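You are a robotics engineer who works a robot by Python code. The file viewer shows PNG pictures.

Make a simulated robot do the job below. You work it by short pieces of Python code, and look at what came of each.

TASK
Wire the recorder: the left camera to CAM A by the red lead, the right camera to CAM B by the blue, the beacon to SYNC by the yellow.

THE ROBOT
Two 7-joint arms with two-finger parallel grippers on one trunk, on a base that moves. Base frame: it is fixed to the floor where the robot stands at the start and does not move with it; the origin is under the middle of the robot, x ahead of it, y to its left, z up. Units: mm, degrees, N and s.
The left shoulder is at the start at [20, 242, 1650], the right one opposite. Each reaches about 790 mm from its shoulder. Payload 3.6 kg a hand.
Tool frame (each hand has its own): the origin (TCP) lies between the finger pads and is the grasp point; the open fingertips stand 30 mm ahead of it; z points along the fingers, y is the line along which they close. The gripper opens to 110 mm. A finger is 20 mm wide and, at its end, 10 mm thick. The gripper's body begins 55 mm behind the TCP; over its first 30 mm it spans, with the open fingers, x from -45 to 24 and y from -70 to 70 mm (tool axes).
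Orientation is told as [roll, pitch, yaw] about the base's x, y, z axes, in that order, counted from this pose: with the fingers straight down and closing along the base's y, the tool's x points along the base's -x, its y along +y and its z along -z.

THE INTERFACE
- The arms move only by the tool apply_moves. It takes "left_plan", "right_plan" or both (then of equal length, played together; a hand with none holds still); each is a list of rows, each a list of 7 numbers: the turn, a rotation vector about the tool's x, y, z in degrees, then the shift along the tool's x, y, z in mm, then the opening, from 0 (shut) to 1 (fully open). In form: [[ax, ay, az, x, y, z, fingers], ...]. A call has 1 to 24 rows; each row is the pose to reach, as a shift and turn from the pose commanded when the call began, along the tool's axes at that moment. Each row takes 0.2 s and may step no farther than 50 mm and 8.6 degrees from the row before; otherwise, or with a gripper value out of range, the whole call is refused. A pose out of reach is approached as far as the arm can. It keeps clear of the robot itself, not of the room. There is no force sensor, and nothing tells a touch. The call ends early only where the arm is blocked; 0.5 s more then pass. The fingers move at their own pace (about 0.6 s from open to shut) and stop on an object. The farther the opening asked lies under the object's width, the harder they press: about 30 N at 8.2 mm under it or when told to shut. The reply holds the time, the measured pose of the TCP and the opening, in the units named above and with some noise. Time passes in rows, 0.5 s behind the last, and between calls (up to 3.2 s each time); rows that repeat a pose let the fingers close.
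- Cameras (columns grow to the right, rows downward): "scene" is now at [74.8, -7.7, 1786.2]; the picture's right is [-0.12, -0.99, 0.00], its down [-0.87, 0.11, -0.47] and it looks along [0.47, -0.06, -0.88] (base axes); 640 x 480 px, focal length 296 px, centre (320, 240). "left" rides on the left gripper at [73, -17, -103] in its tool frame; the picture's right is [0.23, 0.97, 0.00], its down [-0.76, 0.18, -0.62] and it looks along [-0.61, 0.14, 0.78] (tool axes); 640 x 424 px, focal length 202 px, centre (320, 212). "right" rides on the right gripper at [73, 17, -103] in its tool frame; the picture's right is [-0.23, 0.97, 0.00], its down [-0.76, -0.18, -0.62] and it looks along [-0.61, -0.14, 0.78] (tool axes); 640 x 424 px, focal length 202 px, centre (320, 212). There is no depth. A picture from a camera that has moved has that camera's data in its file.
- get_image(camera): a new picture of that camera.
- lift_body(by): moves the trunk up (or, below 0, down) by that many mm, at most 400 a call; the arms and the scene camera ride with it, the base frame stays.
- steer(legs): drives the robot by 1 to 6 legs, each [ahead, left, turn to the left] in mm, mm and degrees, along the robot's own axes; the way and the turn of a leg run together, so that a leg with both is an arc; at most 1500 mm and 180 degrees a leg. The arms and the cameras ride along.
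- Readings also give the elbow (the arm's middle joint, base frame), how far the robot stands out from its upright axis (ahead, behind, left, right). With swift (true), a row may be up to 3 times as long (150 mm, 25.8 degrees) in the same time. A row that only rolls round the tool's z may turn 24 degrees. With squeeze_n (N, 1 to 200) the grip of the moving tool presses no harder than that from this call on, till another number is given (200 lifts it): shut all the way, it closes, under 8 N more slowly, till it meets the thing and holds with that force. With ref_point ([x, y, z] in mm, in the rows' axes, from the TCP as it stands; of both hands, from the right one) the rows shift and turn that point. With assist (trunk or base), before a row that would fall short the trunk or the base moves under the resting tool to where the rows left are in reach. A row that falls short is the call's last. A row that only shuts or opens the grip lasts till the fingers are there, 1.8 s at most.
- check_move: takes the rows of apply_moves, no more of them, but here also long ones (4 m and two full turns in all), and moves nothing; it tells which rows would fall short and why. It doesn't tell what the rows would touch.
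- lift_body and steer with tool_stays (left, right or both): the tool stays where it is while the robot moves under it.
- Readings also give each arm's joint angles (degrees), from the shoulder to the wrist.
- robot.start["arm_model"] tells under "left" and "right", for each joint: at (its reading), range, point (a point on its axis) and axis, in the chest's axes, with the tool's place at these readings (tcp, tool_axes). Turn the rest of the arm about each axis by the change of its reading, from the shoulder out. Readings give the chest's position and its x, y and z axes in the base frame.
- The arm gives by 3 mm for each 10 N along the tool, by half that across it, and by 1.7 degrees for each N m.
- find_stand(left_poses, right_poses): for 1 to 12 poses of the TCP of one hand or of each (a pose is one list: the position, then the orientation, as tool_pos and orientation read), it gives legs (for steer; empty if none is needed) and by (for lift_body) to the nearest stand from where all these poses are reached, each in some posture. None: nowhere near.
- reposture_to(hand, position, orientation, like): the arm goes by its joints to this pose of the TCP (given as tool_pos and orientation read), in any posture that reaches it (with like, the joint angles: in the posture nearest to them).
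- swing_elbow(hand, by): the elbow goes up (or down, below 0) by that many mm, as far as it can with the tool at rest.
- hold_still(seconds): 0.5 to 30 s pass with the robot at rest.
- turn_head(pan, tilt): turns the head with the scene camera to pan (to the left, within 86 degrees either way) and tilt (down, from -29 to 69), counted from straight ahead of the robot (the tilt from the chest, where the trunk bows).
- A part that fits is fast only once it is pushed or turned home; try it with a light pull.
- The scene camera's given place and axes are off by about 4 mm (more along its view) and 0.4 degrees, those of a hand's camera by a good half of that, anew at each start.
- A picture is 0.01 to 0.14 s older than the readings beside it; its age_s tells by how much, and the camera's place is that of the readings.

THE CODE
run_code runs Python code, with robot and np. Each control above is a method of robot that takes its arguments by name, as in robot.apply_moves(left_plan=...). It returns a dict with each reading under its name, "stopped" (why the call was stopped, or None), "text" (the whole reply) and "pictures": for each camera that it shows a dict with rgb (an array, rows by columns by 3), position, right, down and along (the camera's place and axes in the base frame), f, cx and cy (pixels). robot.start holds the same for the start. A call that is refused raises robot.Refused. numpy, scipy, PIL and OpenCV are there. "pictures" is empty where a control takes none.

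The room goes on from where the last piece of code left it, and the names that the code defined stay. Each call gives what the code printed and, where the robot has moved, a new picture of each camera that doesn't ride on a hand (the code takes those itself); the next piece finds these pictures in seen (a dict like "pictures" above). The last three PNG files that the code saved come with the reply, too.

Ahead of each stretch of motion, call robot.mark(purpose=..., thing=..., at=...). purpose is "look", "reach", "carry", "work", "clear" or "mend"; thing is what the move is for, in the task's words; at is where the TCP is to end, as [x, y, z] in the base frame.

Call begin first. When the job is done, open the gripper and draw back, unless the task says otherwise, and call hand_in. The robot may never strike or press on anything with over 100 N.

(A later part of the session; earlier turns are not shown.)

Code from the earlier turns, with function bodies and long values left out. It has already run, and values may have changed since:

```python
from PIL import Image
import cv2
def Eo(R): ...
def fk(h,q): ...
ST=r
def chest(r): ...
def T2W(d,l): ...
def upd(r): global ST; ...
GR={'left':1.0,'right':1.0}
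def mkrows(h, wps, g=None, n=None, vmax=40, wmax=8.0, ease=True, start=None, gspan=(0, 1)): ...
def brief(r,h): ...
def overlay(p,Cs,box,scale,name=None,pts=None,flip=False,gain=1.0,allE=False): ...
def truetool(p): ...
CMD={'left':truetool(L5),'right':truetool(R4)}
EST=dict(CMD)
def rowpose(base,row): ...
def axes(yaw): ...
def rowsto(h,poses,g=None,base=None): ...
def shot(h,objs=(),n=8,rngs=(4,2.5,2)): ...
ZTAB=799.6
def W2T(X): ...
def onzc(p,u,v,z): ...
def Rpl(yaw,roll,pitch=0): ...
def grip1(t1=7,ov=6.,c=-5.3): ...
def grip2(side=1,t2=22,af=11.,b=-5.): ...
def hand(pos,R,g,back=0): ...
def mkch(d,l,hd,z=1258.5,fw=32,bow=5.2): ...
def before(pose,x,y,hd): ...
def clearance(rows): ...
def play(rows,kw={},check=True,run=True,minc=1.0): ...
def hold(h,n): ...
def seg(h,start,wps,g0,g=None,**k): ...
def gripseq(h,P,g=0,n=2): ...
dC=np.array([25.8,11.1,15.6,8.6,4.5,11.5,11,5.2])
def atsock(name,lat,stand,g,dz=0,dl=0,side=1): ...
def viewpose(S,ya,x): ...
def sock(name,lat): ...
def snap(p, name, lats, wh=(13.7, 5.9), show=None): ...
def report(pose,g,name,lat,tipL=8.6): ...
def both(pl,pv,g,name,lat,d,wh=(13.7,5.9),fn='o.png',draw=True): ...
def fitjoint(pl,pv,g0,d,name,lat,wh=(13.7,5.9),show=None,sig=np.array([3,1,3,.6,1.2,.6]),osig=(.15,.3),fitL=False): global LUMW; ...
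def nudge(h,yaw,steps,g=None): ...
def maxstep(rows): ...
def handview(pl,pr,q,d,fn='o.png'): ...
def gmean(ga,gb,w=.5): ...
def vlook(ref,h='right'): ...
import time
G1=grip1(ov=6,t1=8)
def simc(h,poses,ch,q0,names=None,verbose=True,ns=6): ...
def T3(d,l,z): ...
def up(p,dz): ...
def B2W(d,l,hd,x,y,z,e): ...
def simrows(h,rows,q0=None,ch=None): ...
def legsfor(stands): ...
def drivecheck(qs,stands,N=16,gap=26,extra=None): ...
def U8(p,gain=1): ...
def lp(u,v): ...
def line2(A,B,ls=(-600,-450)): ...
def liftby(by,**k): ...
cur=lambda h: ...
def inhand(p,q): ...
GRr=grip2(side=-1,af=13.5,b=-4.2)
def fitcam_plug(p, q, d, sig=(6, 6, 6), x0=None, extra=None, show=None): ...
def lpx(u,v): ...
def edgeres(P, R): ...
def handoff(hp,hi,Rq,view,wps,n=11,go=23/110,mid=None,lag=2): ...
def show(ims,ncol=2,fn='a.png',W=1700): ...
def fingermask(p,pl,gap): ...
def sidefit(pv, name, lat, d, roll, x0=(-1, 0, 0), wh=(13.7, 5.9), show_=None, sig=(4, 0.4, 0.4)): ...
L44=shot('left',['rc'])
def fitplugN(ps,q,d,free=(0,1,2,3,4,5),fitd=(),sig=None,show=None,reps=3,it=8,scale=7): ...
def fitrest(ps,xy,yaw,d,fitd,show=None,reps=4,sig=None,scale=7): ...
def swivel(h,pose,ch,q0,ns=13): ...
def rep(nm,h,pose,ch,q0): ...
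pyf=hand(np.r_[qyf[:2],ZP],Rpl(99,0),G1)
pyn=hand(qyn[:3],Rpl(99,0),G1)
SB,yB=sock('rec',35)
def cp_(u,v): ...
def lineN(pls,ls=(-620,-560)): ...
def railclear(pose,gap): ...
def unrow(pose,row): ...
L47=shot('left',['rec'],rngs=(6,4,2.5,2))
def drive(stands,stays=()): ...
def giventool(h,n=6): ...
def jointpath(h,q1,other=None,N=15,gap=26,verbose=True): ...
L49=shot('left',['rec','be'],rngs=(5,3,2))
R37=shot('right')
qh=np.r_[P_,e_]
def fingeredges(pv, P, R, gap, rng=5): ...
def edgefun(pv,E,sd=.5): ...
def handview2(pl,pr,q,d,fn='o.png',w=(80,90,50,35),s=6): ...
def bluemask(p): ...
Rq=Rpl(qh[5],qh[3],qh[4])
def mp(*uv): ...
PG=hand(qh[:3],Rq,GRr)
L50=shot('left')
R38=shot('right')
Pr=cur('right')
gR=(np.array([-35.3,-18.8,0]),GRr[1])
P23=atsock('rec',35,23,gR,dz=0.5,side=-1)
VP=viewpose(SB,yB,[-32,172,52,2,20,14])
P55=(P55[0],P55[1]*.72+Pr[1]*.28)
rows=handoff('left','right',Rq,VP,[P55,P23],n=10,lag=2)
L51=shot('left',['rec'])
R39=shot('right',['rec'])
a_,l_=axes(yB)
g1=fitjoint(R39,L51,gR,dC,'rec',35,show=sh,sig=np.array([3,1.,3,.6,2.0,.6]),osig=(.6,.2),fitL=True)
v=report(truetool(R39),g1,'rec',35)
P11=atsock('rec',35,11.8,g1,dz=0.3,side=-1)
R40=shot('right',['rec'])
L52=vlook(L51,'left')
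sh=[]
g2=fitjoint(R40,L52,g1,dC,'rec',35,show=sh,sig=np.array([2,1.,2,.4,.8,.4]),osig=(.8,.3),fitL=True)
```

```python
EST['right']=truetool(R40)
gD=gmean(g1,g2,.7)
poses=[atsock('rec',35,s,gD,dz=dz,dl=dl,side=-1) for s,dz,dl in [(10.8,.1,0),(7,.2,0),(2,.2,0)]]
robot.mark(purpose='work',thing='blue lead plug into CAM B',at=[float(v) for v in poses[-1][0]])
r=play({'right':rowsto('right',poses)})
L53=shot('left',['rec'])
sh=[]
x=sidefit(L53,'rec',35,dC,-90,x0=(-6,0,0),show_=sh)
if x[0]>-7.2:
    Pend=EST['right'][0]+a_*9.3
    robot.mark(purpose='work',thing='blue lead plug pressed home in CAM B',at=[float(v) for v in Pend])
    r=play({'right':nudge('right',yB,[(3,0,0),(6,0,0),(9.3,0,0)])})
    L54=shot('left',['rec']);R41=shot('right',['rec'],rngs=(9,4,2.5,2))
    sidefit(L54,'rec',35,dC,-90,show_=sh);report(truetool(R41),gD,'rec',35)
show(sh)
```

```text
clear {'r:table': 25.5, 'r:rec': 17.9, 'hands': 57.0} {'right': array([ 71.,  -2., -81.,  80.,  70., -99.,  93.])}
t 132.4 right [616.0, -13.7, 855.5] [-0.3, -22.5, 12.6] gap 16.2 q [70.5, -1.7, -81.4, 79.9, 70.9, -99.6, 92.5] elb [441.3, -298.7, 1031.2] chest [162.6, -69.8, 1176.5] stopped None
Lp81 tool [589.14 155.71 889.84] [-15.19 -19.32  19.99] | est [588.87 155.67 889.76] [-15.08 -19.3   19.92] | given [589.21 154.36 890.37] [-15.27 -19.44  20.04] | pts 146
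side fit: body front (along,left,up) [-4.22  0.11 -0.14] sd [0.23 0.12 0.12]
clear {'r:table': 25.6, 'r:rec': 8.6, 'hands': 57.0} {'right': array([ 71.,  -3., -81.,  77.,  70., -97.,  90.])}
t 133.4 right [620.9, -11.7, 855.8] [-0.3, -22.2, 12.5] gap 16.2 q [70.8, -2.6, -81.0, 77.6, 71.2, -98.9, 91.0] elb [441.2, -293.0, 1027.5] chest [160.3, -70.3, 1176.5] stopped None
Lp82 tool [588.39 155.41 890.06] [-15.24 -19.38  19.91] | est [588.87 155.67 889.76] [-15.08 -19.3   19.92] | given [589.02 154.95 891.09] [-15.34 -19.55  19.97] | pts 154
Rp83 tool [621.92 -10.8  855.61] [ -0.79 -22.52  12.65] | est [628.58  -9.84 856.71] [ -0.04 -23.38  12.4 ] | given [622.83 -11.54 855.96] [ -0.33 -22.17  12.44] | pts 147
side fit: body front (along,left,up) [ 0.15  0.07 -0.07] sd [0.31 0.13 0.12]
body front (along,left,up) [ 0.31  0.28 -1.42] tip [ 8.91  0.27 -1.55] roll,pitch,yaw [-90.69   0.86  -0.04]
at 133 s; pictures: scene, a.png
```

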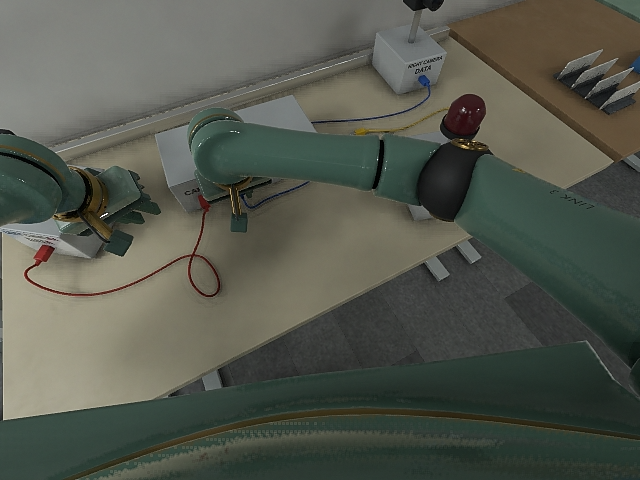

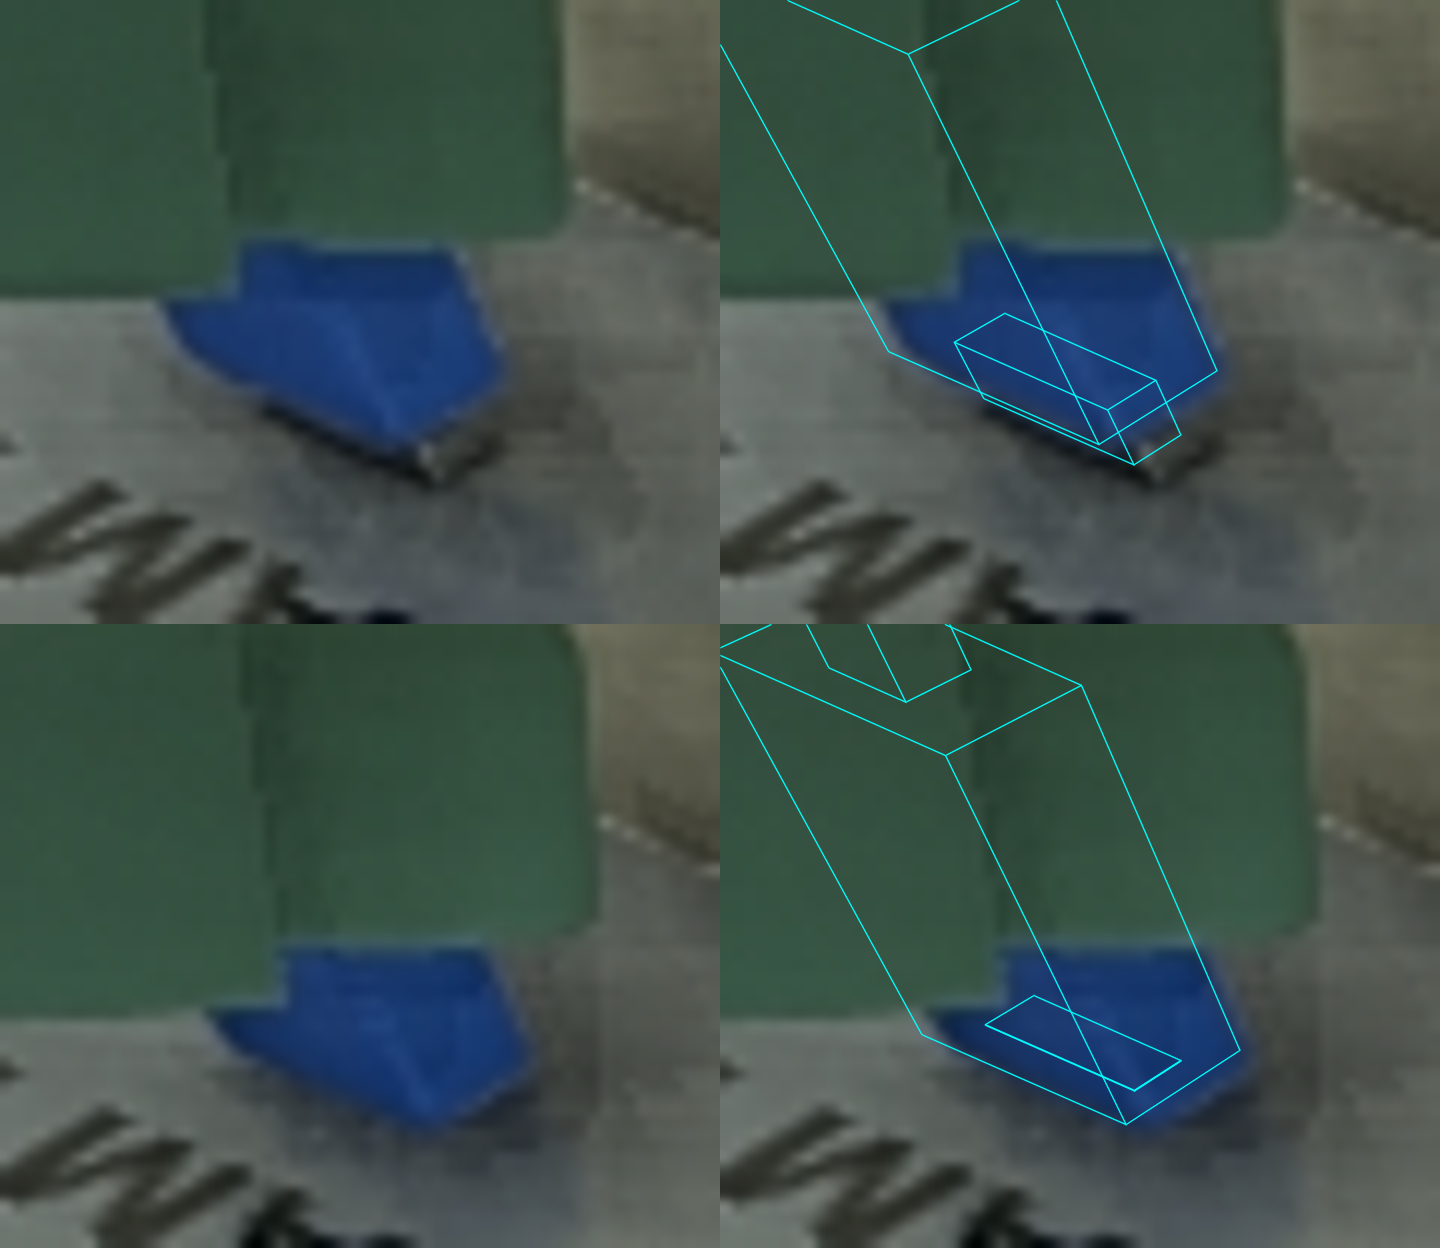

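```python
Pend=EST['right'][0]-a_*9.2
robot.mark(purpose='work',thing='light pull on the blue plug in CAM B',at=[float(v) for v in Pend])
r=play({'right':nudge('right',yB,[(-4.5,0,-.2),(-9.2,0,-.4)])})
L55=shot('left',['rec']);R42=shot('right',['rec'])
sh=[]
sidefit(L54,'rec',35,dC,-90,show_=sh);sidefit(L55,'rec',35,dC,-90,show_=sh);report(truetool(R42),gD,'rec',35)
show(sh)
```

```text
clear {'r:table': 25.2, 'r:rec': 13.1, 'hands': 57.0} {'right': array([ 71.,  -2., -81.,  79.,  70., -98.,  91.])}
t 134.2 right [621.4, -11.5, 855.3] [-0.3, -23.2, 12.7] gap 16.2 q [70.4, -1.7, -81.2, 79.7, 69.9, -99.0, 92.1] elb [439.9, -296.1, 1026.4] chest [163.9, -69.1, 1177.3] stopped None
Lp84 tool [590.05 156.76 889.37] [-15.11 -19.3   19.99] | est [588.87 155.67 889.76] [-15.08 -19.3   19.92] | given [589.61 156.31 889.32] [-15.25 -19.41  19.95] | pts 158
Rp85 tool [621.28 -11.53 857.3 ] [ -0.08 -23.38  12.56] | est [619.61 -11.86 856.31] [ -0.04 -23.38  12.4 ] | given [622.37 -12.76 854.93] [ -0.15 -23.15  12.61] | pts 151
side fit: body front (along,left,up) [ 0.15  0.07 -0.07] sd [0.31 0.13 0.12]
side fit: body front (along,left,up) [-0.44  0.07 -0.09] sd [0.29 0.13 0.12]
body front (along,left,up) [-0.2   0.03  0.79] tip [8.4  0.06 0.79] roll,pitch,yaw [-90.04   0.     0.15]
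at 134 s; pictures: scene, a.png
```

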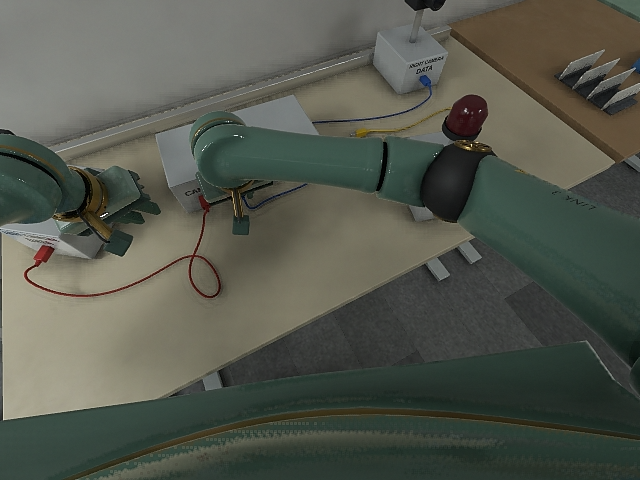

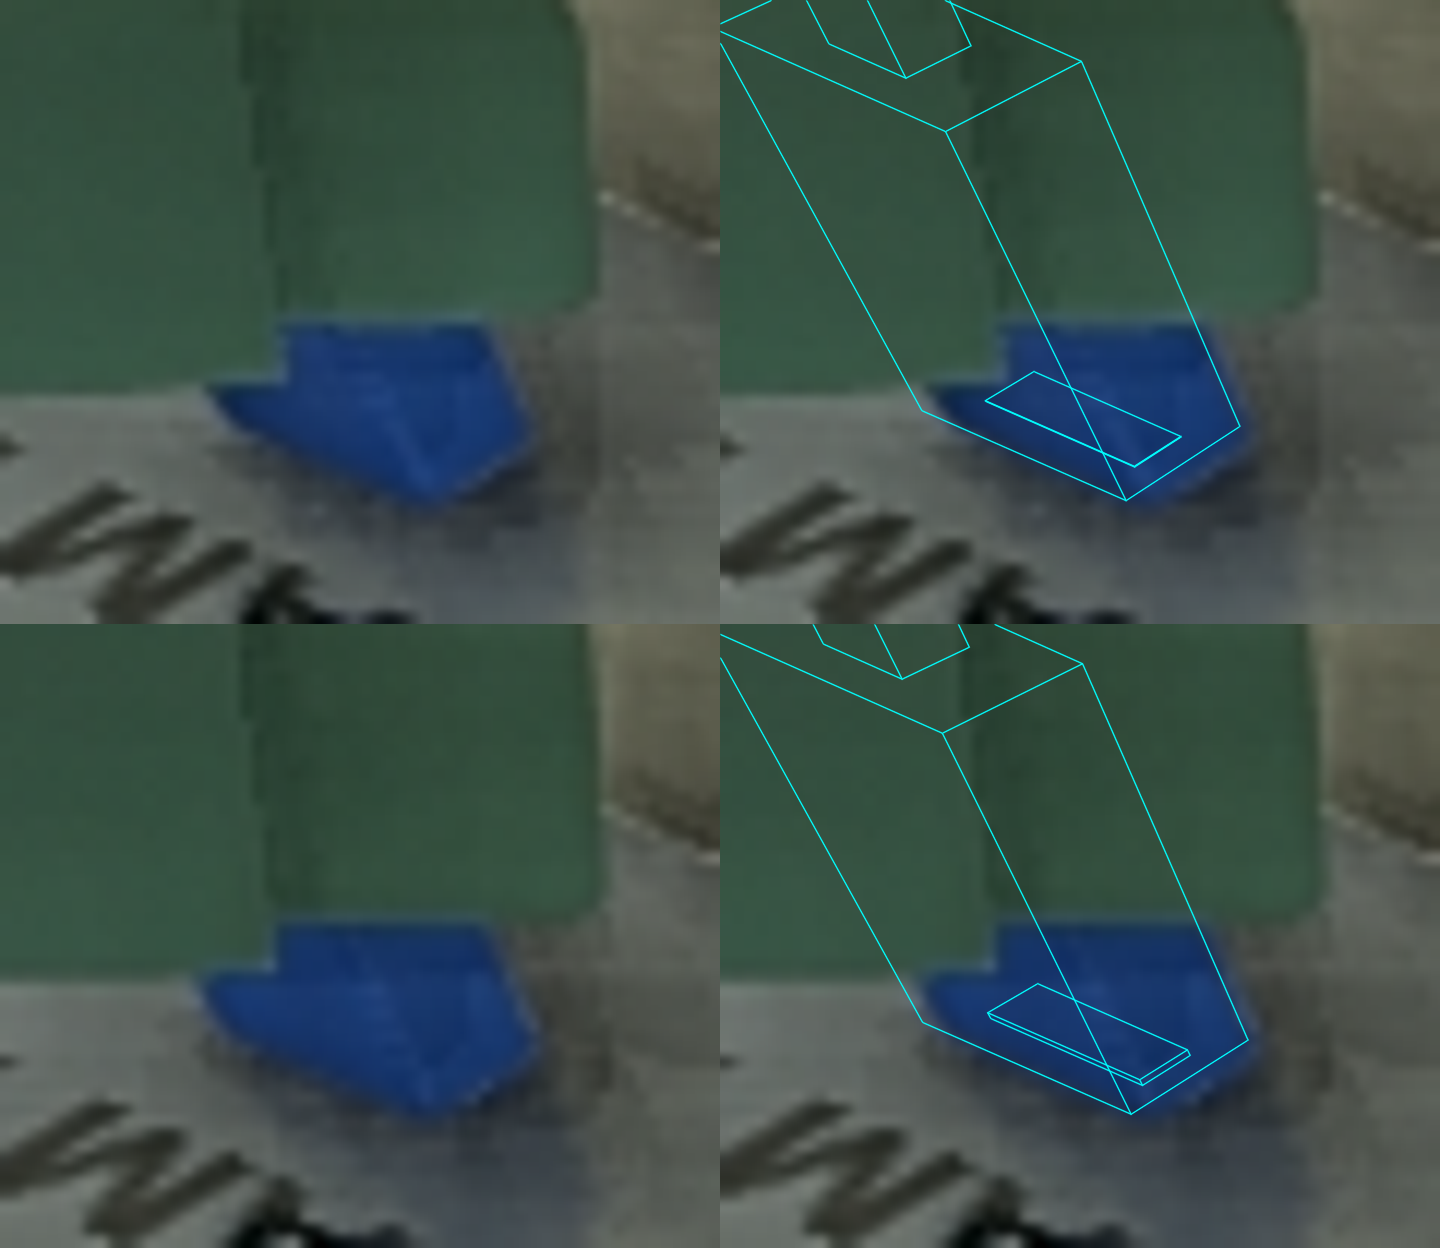

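```python
t0=time.time()
bx,by_,bh=ST['robot x, y, heading'];bd,bl=W2T([bx,by_]);print(bd,bl,bh)
trunkN=dict(z=1177,fw=57,bow=8.9)
g=26/110
Pr=(EST['right'][0]+a_*2.2,Eo(EST['right'][1]))
SS_,yS=sock('rec',-105);Sbe,ybe=sock('be',0)
dY=np.array([25.5,13.3,16,13,8.1,11.7,11,5.5])
S3=(150,-550,24);ch3=mkch(*S3,**trunkN)
HOY=T3(690,-490,915);RHY=Rpl(10,45)
for tr in [(520,-100,1125,[0,-25,30]),(530,-160,1125,[0,-35,20]),(520,-60,1125,[15,-20,40])]:
    TR=B2W(bd,bl,bh,*tr);n=12
    rr=rowsto('right',[Pr],g=g)*2+seg('right',Pr,[(Pr[0]+[0,0,40],Pr[1]),((Pr[0]+TR[0])/2+[0,10,20],(Pr[1]*.55+TR[1]*.45)),TR],g,n=n)
    print(tr,W2T(TR[0]),maxstep(rr));play({'right':rr},run=False)
    qR=simrows('right',rr);ch=chest(ST);el=ch[1]@fk('right',qR)[2][3]+ch[0];print(W2T(el),el[2])
    drivecheck({'right':qR},[S3]);drivecheck({'right':qR},[(80,-400,0),S3])
    simc('right',[B2W(*S3,*tr),(T3(660,-530,980),[0,-10,90]),up(pyn,45),pyn,up(pyn,60),hand(HOY,RHY,G1),up(pyf,45),pyf],ch3,qR,['start','mid','pre','pick','lift','HO','pref','pickf'],ns=4)
print(time.time()-t0)
```

```text
89.32989999999998 -87.0144 -4.7
(520, -100, 1125, [0, -25, 30]) [ 549.51 -348.96] (np.float64(32.70836476202968), np.float64(1.5855367733315198))
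clear {'r:table': 25.2, 'r:rec': 15.6, 'r:arm': 56.7, 'hands': 57.0} {'right': array([  95.,   31.,  -61.,  106.,  118., -121.,   82.])}
14 every row is in reach
[ 304.97 -562.54] 1166.248353883948
drive {'right:hand': (107, 'be', 0.4), 'right:arm': (118, 'be', 0.2)} max d 150
drive {'right:hand': (61, 'be', 0.67), 'right:arm': (128, 'be', 0.13)} max d 150
   r start  [ 679. -559.] z1125 [  0. -25.  54.] q [  94.   31.  -61.  106.  118. -121.   82.] err 0 elb [ 567. -864.] 1166 clr 221 be
   r mid    [ 660. -530.] z980 [  0. -10.  90.] q [  77.   23.  -62.   97.  115. -125.   44.] err 0 elb [ 561. -821.] 1076 clr 128 be
   r pre    [ 645. -461.] z878 [-0. -8. 99.] q [  67.    9.  -65.   84.   96. -117.   28.] err 0 elb [ 538. -753.] 1018 clr 62 be
   r pick   [ 645. -461.] z833 [-0. -8. 99.] q [  62.    9.  -65.   80.   88. -111.   21.] err 0 elb [ 524. -751.] 997 clr 56 be
   r lift   [ 645. -461.] z893 [-0. -8. 99.] q [  69.   10.  -65.   85.   99. -118.   30.] err 0 elb [ 543. -754.] 1027 clr 58 be
   r HO     [ 688. -508.] z933 [45. -6.  4.] q [ 50.  27. -43. 102.  85. -81.  89.] err 0 elb [ 491. -861.] 973 clr 91 rc
   r pref   [ 685. -468.] z878 [-0. -8. 99.] q [  68.    7.  -61.   74.   94. -116.   19.] err 0 elb [ 540. -743.] 1024 clr 82 rc
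   r pickf  [ 685. -468.] z833 [-0. -8. 99.] q [  64.    6.  -62.   70.   87. -109.   12.] err 0 elb [ 529. -739.] 1006 clr 76 be
(530, -160, 1125, [0, -35, 20]) [ 539.68 -408.98] (np.float64(36.87388080418202), np.float64(1.3913500528376874))
clear {'r:table': 25.2, 'r:rec': 15.6, 'r:arm': 53.0, 'hands': 57.0} {'right': array([  89.,   41.,  -57.,  115.,  106., -115.,   83.])}
14 every row is in reach
[ 257.11 -600.84] 1147.3892217243726
drive {'right:hand': (82, 'be', 0.2), 'right:arm': (130, 'be', 0.13)} max d 150
drive {'right:hand': (62, 'be', 0.27), 'right:arm': (138, 'be', 0.0)} max d 150
   r start  [ 700. -616.] z1125 [  0. -35.  44.] q [  89.   42.  -57.  116.  106. -115.   83.] err 0 elb [ 544. -920.] 1147 clr 229 be
   r mid    [ 660. -530.] z980 [  0. -10.  90.] q [  79.   23.  -65.   97.  115. -122.   43.] err 0 elb [ 563. -825.] 1084 clr 130 be
   r pre    [ 645. -461.] z878 [-0. -8. 99.] q [  68.   10.  -67.   84.   97. -114.   27.] err 0 elb [ 542. -756.] 1026 clr 65 be
   r pick   [ 645. -461.] z833 [-0. -8. 99.] q [  64.    9.  -68.   80.   90. -108.   21.] err 0 elb [ 529. -753.] 1004 clr 59 be
   r lift   [ 645. -461.] z893 [-0. -8. 99.] q [  70.   10.  -68.   85.  100. -116.   29.] err 0 elb [ 547. -757.] 1035 clr 61 be
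   r HO     [ 688. -508.] z933 [45. -6.  4.] q [ 53.  29. -47. 102.  85. -78.  90.] err 0 elb [ 497. -869.] 983 clr 91 rc
   r pref   [ 685. -468.] z878 [-0. -8. 99.] q [  69.    8.  -64.   74.   95. -114.   19.] err 0 elb [ 544. -746.] 1031 clr 82 rc
   r pickf  [ 685. -468.] z833 [-0. -8. 99.] q [  65.    7.  -64.   70.   88. -107.   12.] err 0 elb [ 533. -741.] 1011 clr 78 be
(520, -60, 1125, [15, -20, 40]) [ 562.38 -311.08] (np.float64(30.324163037551607), np.float64(4.033332646007125))
clear {'r:table': 25.2, 'r:rec': 15.6, 'r:arm': 54.0, 'hands': 57.0} {'right': array([  92.,   24.,  -56.,   92.,  130., -119.,   64.])}
14 every row is in reach
[ 326.93 -536.77] 1151.859438136244
drive {'right:hand': (124, 'be', 0.73), 'right:arm': (91, 'be', 0.2)} max d 150
drive {'right:hand': (67, 'be', 0.8), 'right:arm': (103, 'be', 0.13)} max d 150
   r start  [ 673. -519.] z1125 [ 15. -20.  64.] q [  91.   25.  -56.   93.  130. -119.   64.] err 0 elb [ 575. -830.] 1152 clr 203 rc
   r mid    [ 660. -530.] z980 [  0. -10.  90.] q [  77.   22.  -62.   97.  115. -125.   44.] err 0 elb [ 561. -821.] 1075 clr 128 be
   r pre    [ 645. -461.] z878 [-0. -8. 99.] q [  66.    9.  -64.   84.   96. -117.   28.] err 0 elb [ 537. -752.] 1017 clr 62 be
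   r pick   [ 645. -461.] z833 [-0. -8. 99.] q [  62.    8.  -65.   80.   88. -111.   21.] err 0 elb [ 523. -750.] 996 clr 56 be
   r lift   [ 645. -461.] z893 [-0. -8. 99.] q [  68.   10.  -65.   85.   99. -119.   30.] err 0 elb [ 542. -753.] 1026 clr 58 be
   r HO     [ 688. -508.] z933 [45. -6.  4.] q [ 50.  27. -43. 102.  85. -82.  89.] err 0 elb [ 491. -860.] 972 clr 91 rc
   r pref   [ 685. -468.] z878 [-0. -8. 99.] q [  68.    7.  -61.   74.   94. -116.   19.] err 0 elb [ 540. -742.] 1024 clr 82 be
   r pickf  [ 685. -468.] z833 [-0. -8. 99.] q [  64.    6.  -61.   70.   87. -109.   12.] err 0 elb [ 528. -738.] 1005 clr 75 be
10.970900297164917
at 134 s; pictures: scene
```

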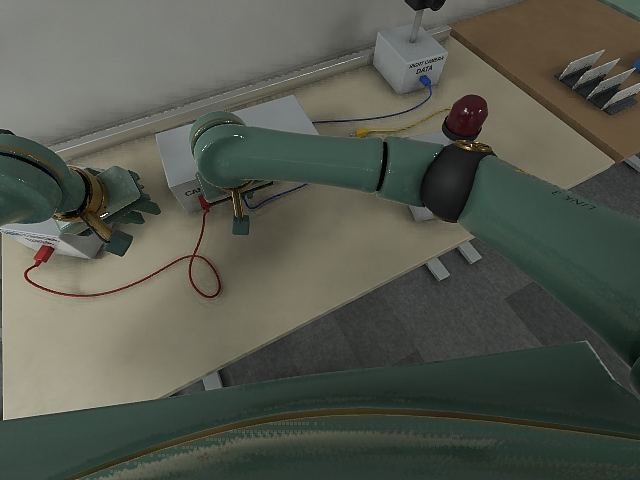

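```python
tr=(520,-60,1100,[12,-18,40]);TR=B2W(bd,bl,bh,*tr);n=10
rr=rowsto('right',[Pr],g=g)*2+seg('right',Pr,[(Pr[0]+[0,0,40],Pr[1]),((Pr[0]+TR[0])/2+[0,10,20],(Pr[1]*.55+TR[1]*.45)),TR],g,n=n)
EST['left']=truetool(L55)
WL=(T3(565,-235,955),np.array([-28,-16,32.]))
TL=before(WL,*T2W(S3[0],S3[1]),S3[2]);print(W2T(TL[0]),TL)
rl=hold('left',4)+seg('left',cur('left'),[TL],GR['left'],g=g,n=n-2)
print(maxstep(rl),maxstep(rr));play({'left':rl,'right':rr},run=False)
qs={'left':simrows('left',rl),'right':simrows('right',rr)}
drivecheck(qs,[S3]);print(legsfor([S3]))
GLy=grip2(af=13.5,b=-4.5)
simc('left',[WL,hand(HOY,RHY,GLy,back=60),hand(HOY,RHY,GLy),(T3(615,-390,915),[-30,-19,20]),atsock('rec',-105,50,GLy,dz=25),atsock('rec',-105,-6,GLy)],ch3,qs['left'],['wait','pre','HO','mid','p50','ins'],ns=4);
```

```text
[604.59 -10.01] (array([588.91, 137.21, 955.  ]), array([-28. , -16. ,   3.3]))
(np.float64(10.536396333334904), np.float64(3.7416073649704495)) (np.float64(35.08140248772923), np.float64(4.718585937411438))
clear {'l:table': 53.8, 'l:rec': 26.9, 'l:lc': 38.3, 'r:table': 25.2, 'r:rec': 15.6, 'r:arm': 52.9, 'hands': 57.8} {'left': array([ 63.,  69., -60., 122., 101., -72.,  73.]), 'right': array([  90.,   24.,  -58.,   94.,  127., -119.,   65.])}
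12 every row is in reach
drive {'left:hand': (40, 'lc', 0.0), 'left:arm': (94, 'lc', 0.0), 'right:hand': (107, 'be', 0.47), 'right:arm': (83, 'be', 0.2)} max d 150
[[97.12796185714484, -461.7394361739219, 28.7]]
   l wait   [ 565. -235.] z955 [-28. -16.  32.] q [ 63.  68. -60. 122. 100. -72.  73.] err 0 elb [254.  -2.] 1106 clr 223 rec
   l pre    [ 638. -433.] z968 [-47. -15.  26.] q [ 65.  36. -62. 108.  95. -65.  73.] err 0 elb [380. -97.] 1038 clr 166 rec
   l HO     [ 657. -474.] z929 [-47. -15.  26.] q [ 63.  28. -64. 100.  88. -62.  71.] err 0 elb [ 398. -136.] 1015 clr 123 rec
   l mid    [ 615. -390.] z915 [-30. -19.  20.] q [ 65.  41. -68. 112.  87. -74.  77.] err 0 elb [366. -81.] 1044 clr 132 rec
   l p50    [ 549. -301.] z883 [  0. -22.  13.] q [ 67.  50. -79. 128.  76. -99.  96.] err 0 elb [335. -48.] 1063 clr 144 be
   l ins    [ 605. -303.] z858 [  0. -22.  13.] q [ 67.  44. -78. 114.  74. -93.  86.] err 0 elb [359. -71.] 1049 clr 131 rec
at 134 s; pictures: scene
```

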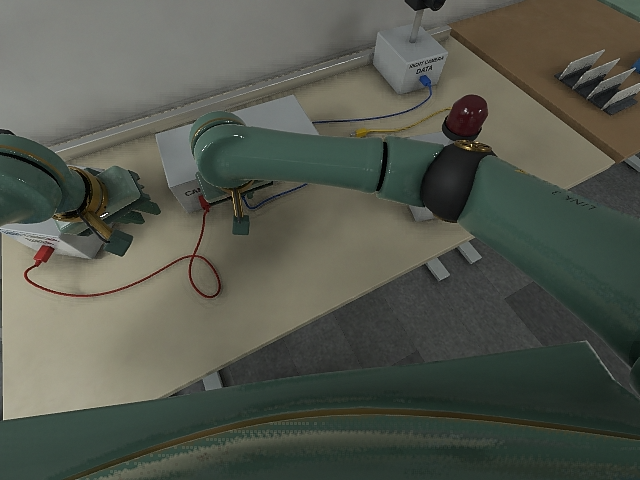

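```python
import re
def play(rows,kw={},check=True,run=True,minc=1.0):
    args={h+'_plan':v for h,v in rows.items()}
    c=clearance(rows) if check else {'x':99}
    if check or not run:
        t=robot.check_move(**args)['text']
        if not run: print(len(list(rows.values())[0]),t);return
        if 'every row is in reach' not in t: raise RuntimeError(t)
        if min(c.values())<minc: raise RuntimeError('clearance')
    r=robot.apply_moves(**args,**kw);upd(r)
    m=re.search(r'as far as the arm can: row (\d+)',r['text']);k=int(m.group(1))-1 if m else -1
    for h,v in rows.items():
        GR[h]=v[k][6];brief(r,h);CMD[h]=rowpose(CMD[h],v[k]);EST[h]=rowpose(EST[h],v[k])
    if m or r['stopped']: raise RuntimeError('call ended short: '+str(r['stopped'])+' '+(m.group(0) if m else ''))
    return r
robot.mark(purpose='clear',thing='blue lead plug in CAM B',at=[float(v) for v in TR[0]])
r=play({'left':rl,'right':rr},minc=-5)
qs={h:np.array(ST[h+'_joint angles']) for h in EST}
cl=drivecheck(qs,[S3])
S7=shot('scene',['rec','rc'],n=6)
Image.fromarray(cv2.resize(U8(S7,1.2)[130:310,130:400],None,fx=6,fy=6,interpolation=cv2.INTER_CUBIC)).save('a.png')
```

```text
clear {'l:table': 53.8, 'l:rec': 26.9, 'l:lc': 38.3, 'r:table': 25.2, 'r:rec': 15.6, 'r:arm': 52.9, 'hands': 57.8} {'left': array([ 63.,  69., -60., 122., 101., -72.,  73.]), 'right': array([  90.,   24.,  -58.,   94.,  127., -119.,   65.])}
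t 138.0 left [585.3, 135.5, 955.2] [-28.1, -16.3, 3.3] gap 26.2 q [63.3, 69.3, -60.1, 123.0, 100.1, -71.8, 73.5] elb [342.3, 441.9, 1104.9] chest [163.5, -69.5, 1177.3] stopped None
t 138.0 right [621.8, -160.7, 1098.5] [12.1, -17.9, 35.3] gap 25.9 q [91.0, 23.6, -59.5, 93.4, 126.7, -118.5, 65.2] elb [445.5, -438.6, 1146.7] chest [163.5, -69.5, 1177.3] stopped None
drive {'left:hand': (43, 'lc', 0.0), 'left:arm': (99, 'lc', 0.0), 'right:hand': (108, 'be', 0.47), 'right:arm': (85, 'be', 0.2)} max d 150
at 138 s; pictures: scene, a.png
```

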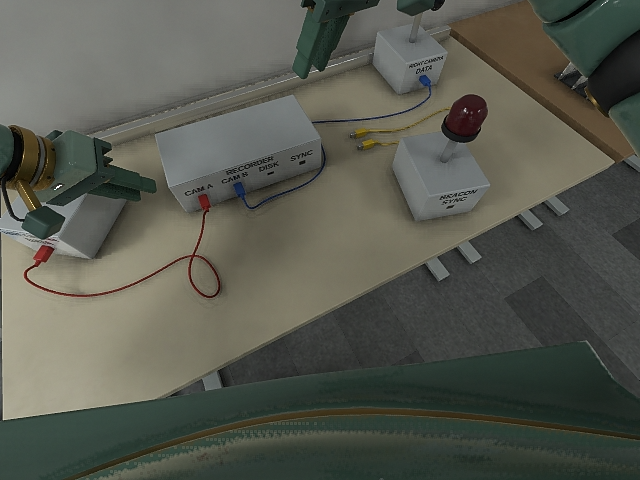

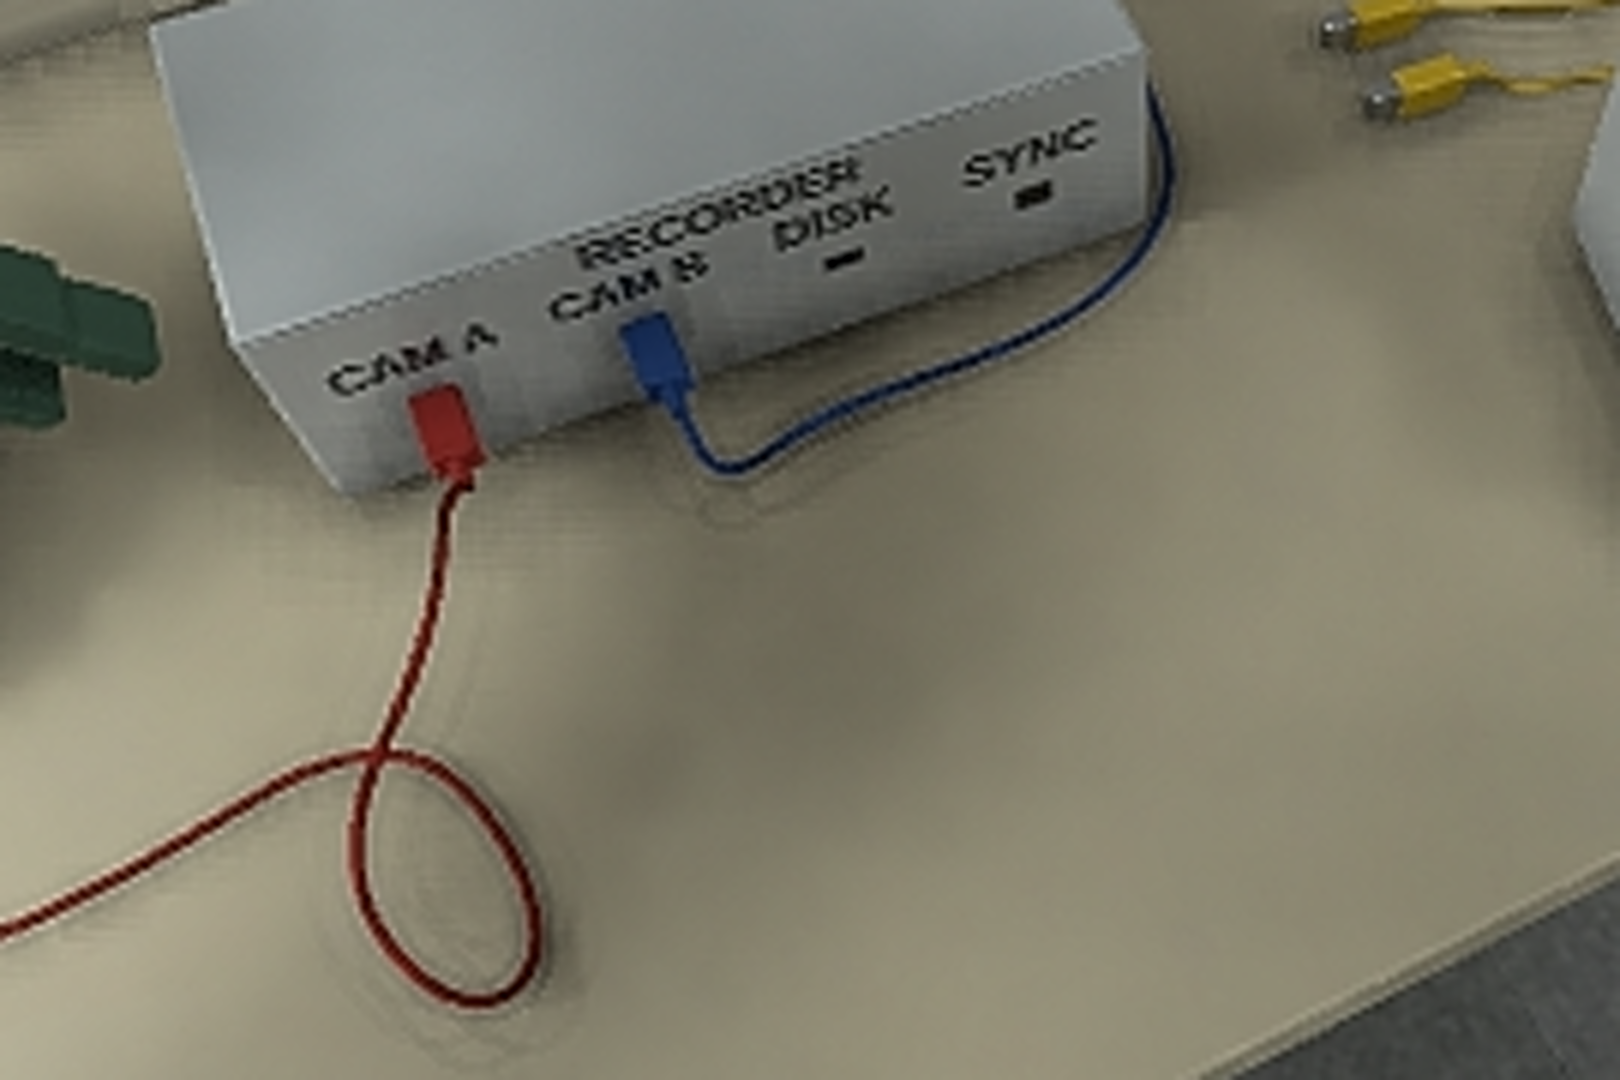

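```python
for uv in [(441,279),(475,262),(536,229),(562,214),(213,390)]: print(W2T(onzc(S7,*uv,30)))
feet=[W2T(onzc(S7,*uv,30)) for uv in [(441,279),(475,262)]]
assert max(f[1] for f in feet)<-820 and cl>35
robot.mark(purpose='reach',thing='yellow lead (drive to its plugs)',at=[float(v) for v in B2W(*S3,*tr)[0]])
r=drive([S3])
for h in EST:
    G_=giventool(h);P=(G_[0]*2+np.array(ST[h+'_tool_pos']))/3;EST[h]=(P,G_[1]);CMD[h]=EST[h]
S8=shot('scene',['rec','rc','be'],n=10,rngs=(7,4,2.5,2));L56=shot('left',['rec','be'],rngs=(6,4,2.5,2));R43=shot('right',['rec','be'],rngs=(6,4,2.5,2))
Image.fromarray(np.hstack([cv2.resize(U8(L56,1.2),None,fx=1.5,fy=1.5,interpolation=cv2.INTER_CUBIC),cv2.resize(U8(R43),None,fx=1.5,fy=1.5,interpolation=cv2.INTER_CUBIC)])).save('a.png')
```

```text
[ 411.61 -856.83]
[  410.02 -1053.2 ]
[  417.69 -1447.43]
[  425.41 -1635.12]
[430.23 210.44]
140.7 [276.1, -506.0, 23.1] [ 144.86 -557.91] None []
left [608.9, -104.5, 955.3] [ 608.71 -104.41  955.  ] [-27.9, -16.3, 31.2] [-28.  -16.   31.1] [63.3, 69.3, -60.1, 123.1, 100.0, -71.8, 73.5] [257.03  -6.04] 1109.3 26.2
right [780.7, -350.6, 1100.3] [ 778.2  -356.81 1100.  ] [12.1, -18.0, 63.1] [ 12.  -18.   63.1] [91.1, 23.6, -59.5, 93.4, 126.8, -118.5, 65.2] [ 569.59 -840.18] 1149.4 25.9
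Lp88 tool [ 609.82 -104.74  955.9 ] [-27.89 -16.19  31.29] | est [ 610.7  -104.35  955.12] [-27.95 -16.31  31.25] | given [ 611.61 -104.27  955.02] [-27.95 -16.31  31.25] | pts 155
Rp89 tool [ 782.73 -351.82 1099.73] [ 12.11 -17.98  63.2 ] | est [ 781.65 -351.74 1098.92] [ 12.15 -17.85  63.13] | given [ 782.13 -352.31 1098.23] [ 12.15 -17.85  63.13] | pts 210
at 141 s; pictures: scene, a.png
```

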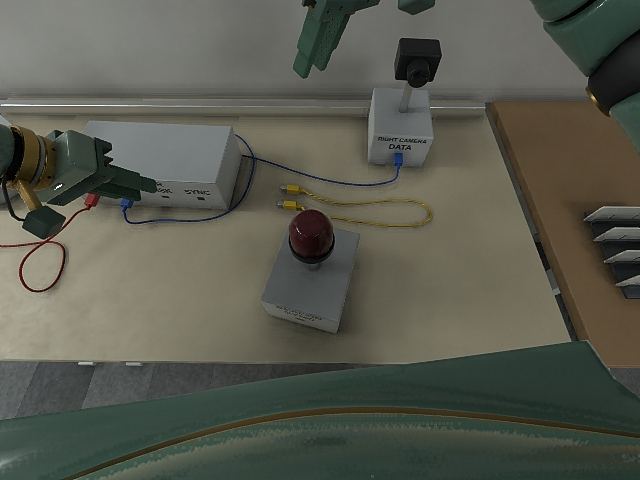

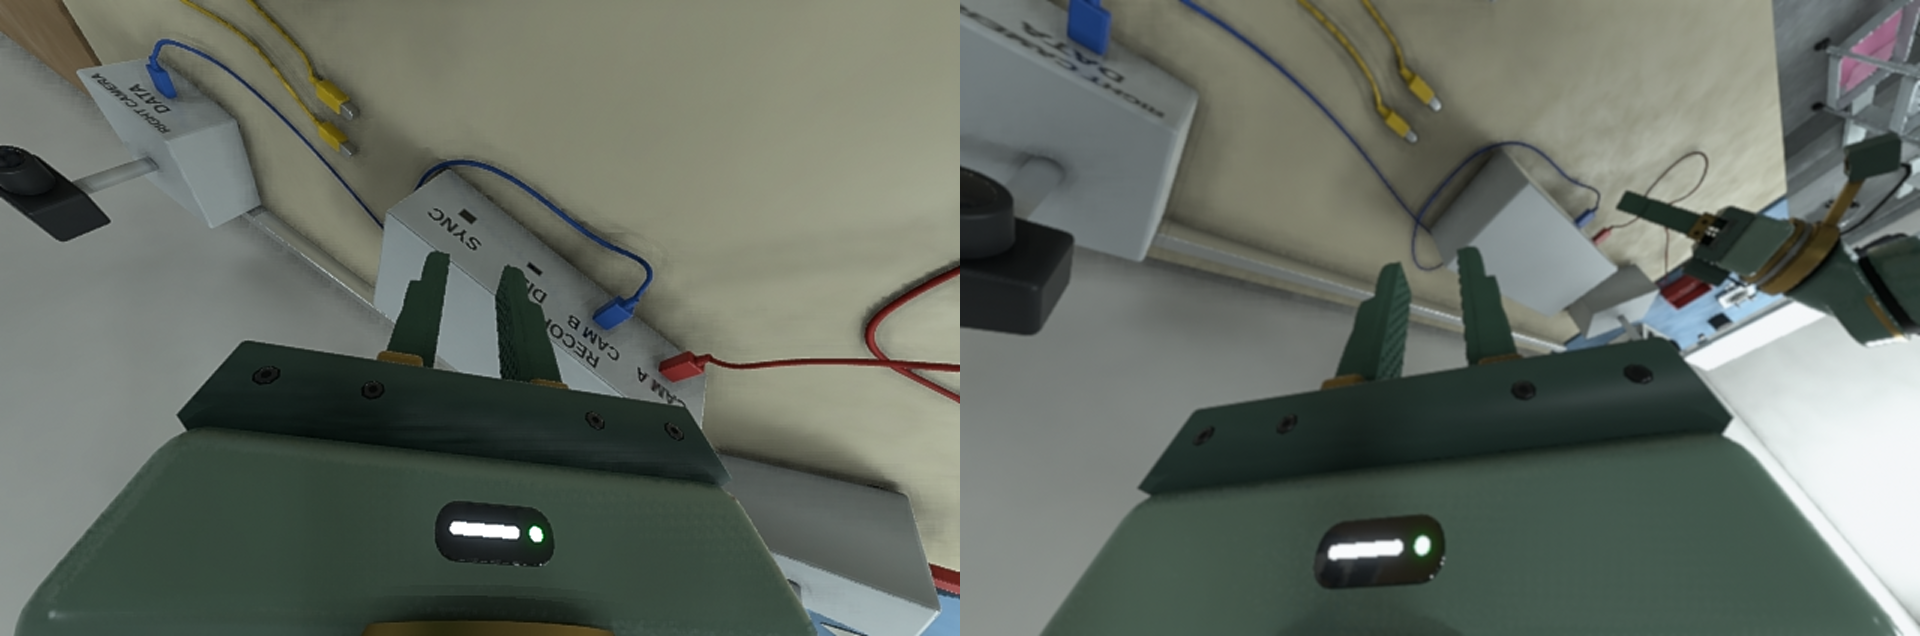

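```python
sh=[]
qyn,dYn=fitrest([L56,R43,S8,L47],[738,-290],99,dY,(0,1,2,3,4,5),show=sh,scale=12,reps=4)
qyf,dYf=fitrest([L56,R43,S8,L44],[777,-286],99,dY,(0,1,2,3,4,5),show=sh,scale=12,reps=4)
sh[-1]=cv2.resize(sh[-1],None,fx=.5,fy=.5)
show(sh,4,W=1900)
show([overlay(L56,[],(195,40,255,115),14,gain=1.4),overlay(R43,[],(270,35,335,105),14,gain=1.2)],2,fn='b.png',W=1900)
```

```text
rest [ 737.7  -291.46  100.72] d [25.42 11.35 13.6  14.56  7.26 10.78 11.    5.5 ] rms 3.07
rest [ 777.84 -286.52   98.67] d [25.39 12.31 11.7  13.4   8.13  9.75 11.    5.5 ] rms 4.55
at 141 s; pictures: a.png, b.png
```

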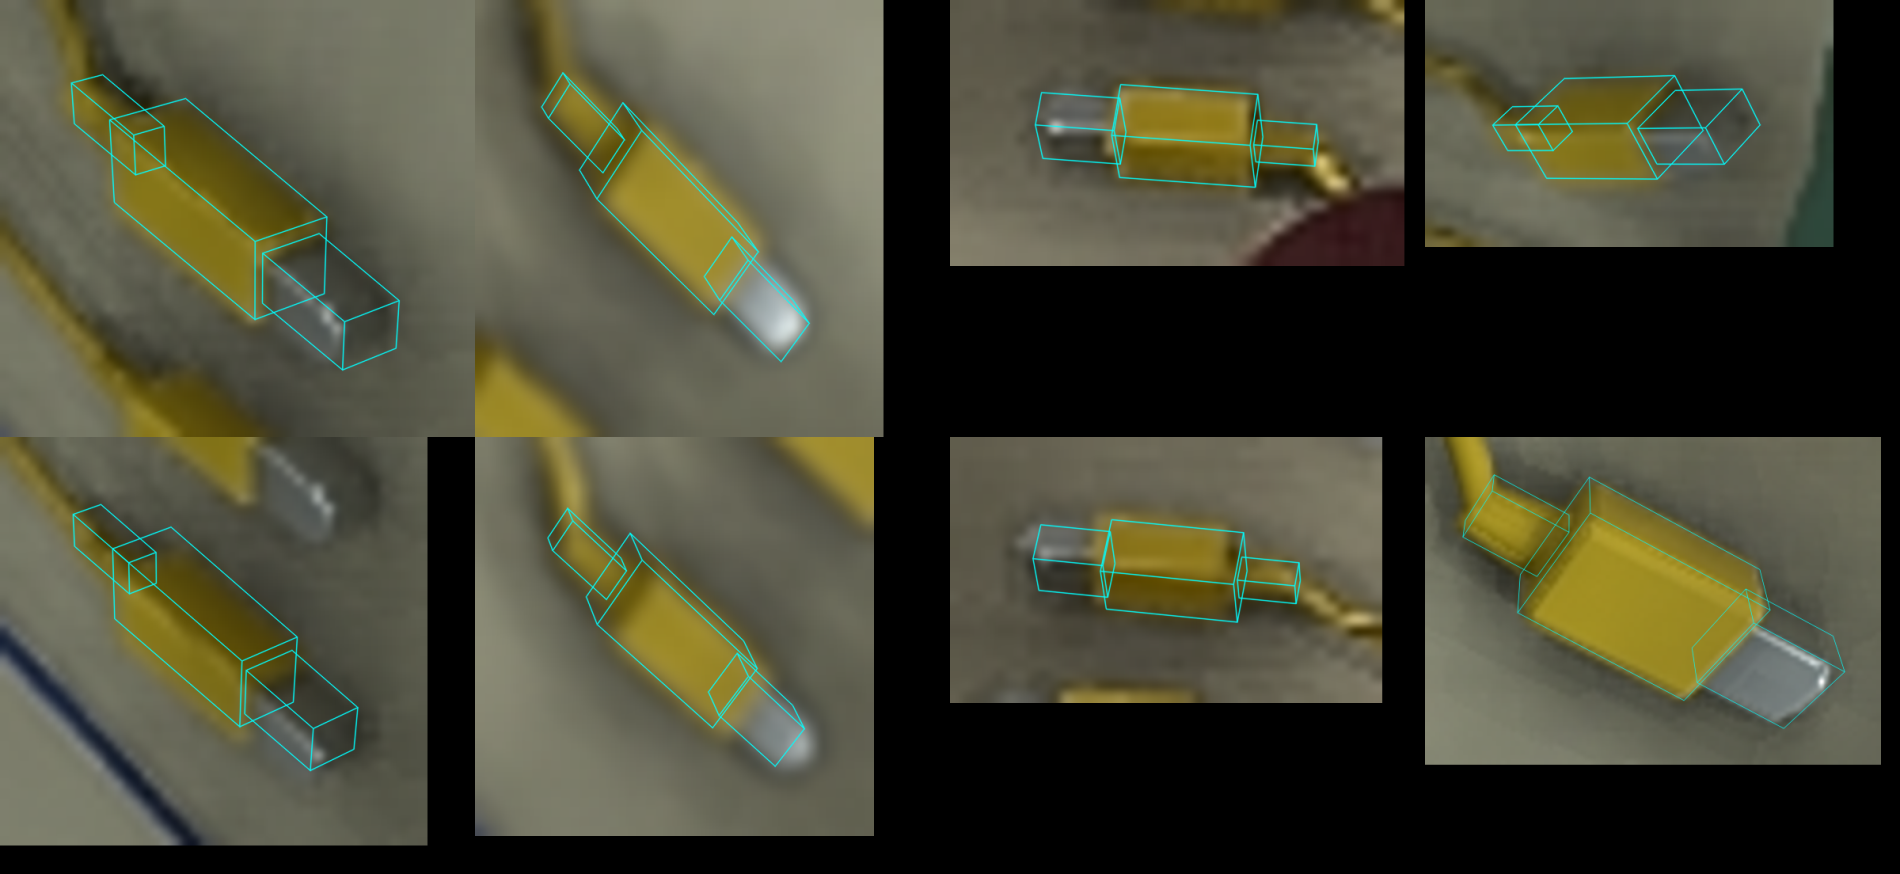

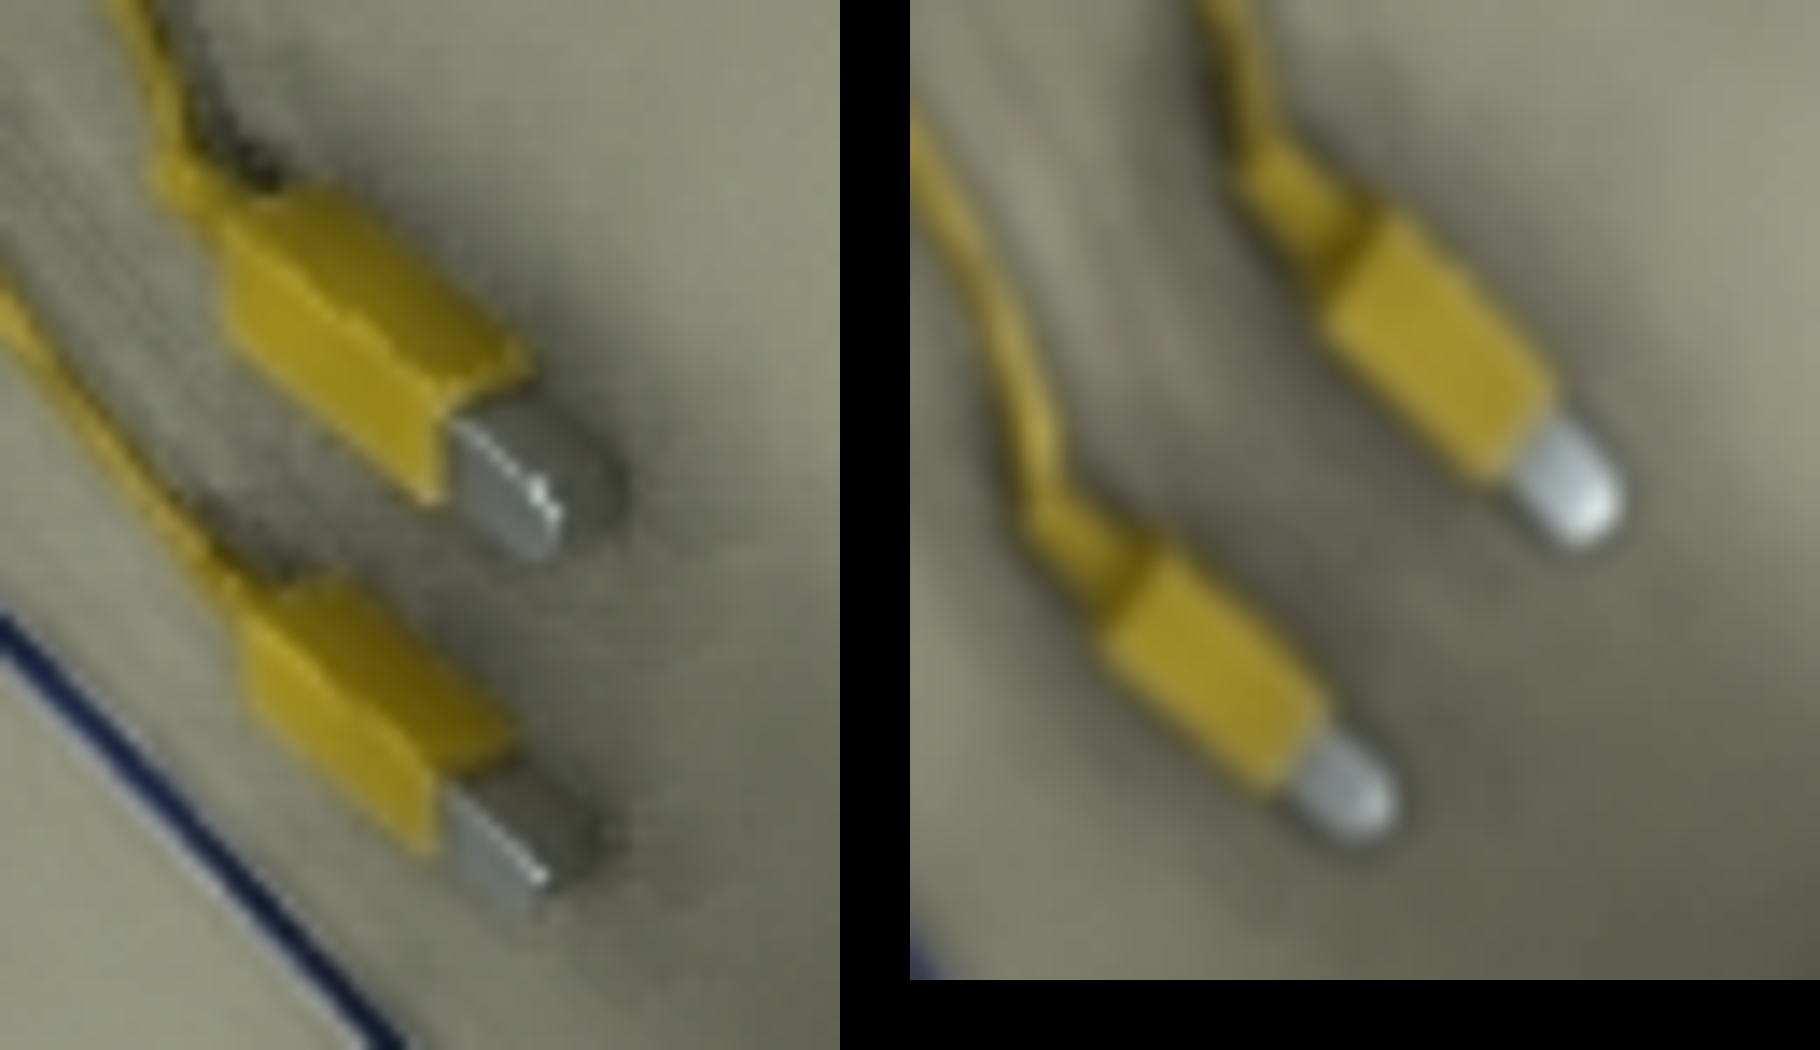

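```python
dY=np.array([25.5,12.2,15,13.5,8,11.3,11,5.5]);ZY=ZTAB+7.4
EST['right']=truetool(R43);EST['left']=truetool(L56)
G1y=grip1(ov=6,t1=8,c=-4.6)
PA=hand(np.r_[qyn[:2],ZY],Rpl(qyn[5],0),G1y,back=42)
Pr=cur('right')
rr=mkrows('right',[(T3(660,-490,985),Pr[1]*.35+PA[1]*.65),PA],g=23/110,start=EST['right'],n=8)
print(maxstep(rr))
robot.mark(purpose='reach',thing='yellow lead, near plug',at=[float(v) for v in PA[0]])
r=play({'right':rr},minc=25)
R44=shot('right',['rec','be']);L57=shot('left',['rec'])
sh=[]
qyn,dYn=fitrest([R44],qyn[:2],qyn[5],dY,(),show=sh,scale=9,reps=3)
q_,dYn=fitrest([R44,L57],qyn[:2],qyn[5],dY,(0,1,2,3,4,5),show=sh,scale=9,reps=3)
show(sh,3)
Image.fromarray(cv2.resize(U8(R44,1.1)[0:260,130:510],None,fx=4,fy=4,interpolation=cv2.INTER_CUBIC)).save('b.png')
```

```text
(np.float64(38.39442344200057), np.float64(7.123718569490532))
clear {'r:table': 44.3, 'r:be': 44.0} {'right': array([  68.,    8.,  -67.,   82.,   96., -115.,   25.])}
t 143.1 right [735.8, -293.1, 875.2] [-0.2, -8.0, 100.6] gap 24.0 q [67.7, 7.6, -66.4, 82.4, 95.9, -115.4, 25.5] elb [700.8, -603.1, 1020.2] chest [332.4, -481.2, 1176.9] stopped None
Rp90 tool [ 737.22 -293.4   876.95] [ -0.11  -8.11 100.55] | est [ 738.93 -297.96  875.02] [  0.    -8.   100.72] | given [ 736.44 -292.95  875.35] [ -0.21  -7.88 100.56] | pts 86
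Lp91 tool [ 609.61 -103.5   955.33] [-27.88 -16.18  31.29] | est [ 609.82 -104.74  955.9 ] [-27.89 -16.19  31.29] | given [ 610.94 -102.51  953.74] [-28.05 -16.34  31.2 ] | pts 157
rest [ 737.48 -291.52  100.31] d [25.5 12.2 15.  13.5  8.  11.3 11.   5.5] rms 3.43
rest [ 737.63 -290.88  100.3 ] d [25.14 12.28 13.48 13.67  7.89 11.09 11.    5.5 ] rms 3.30
at 143 s; pictures: scene, a.png, b.png
```

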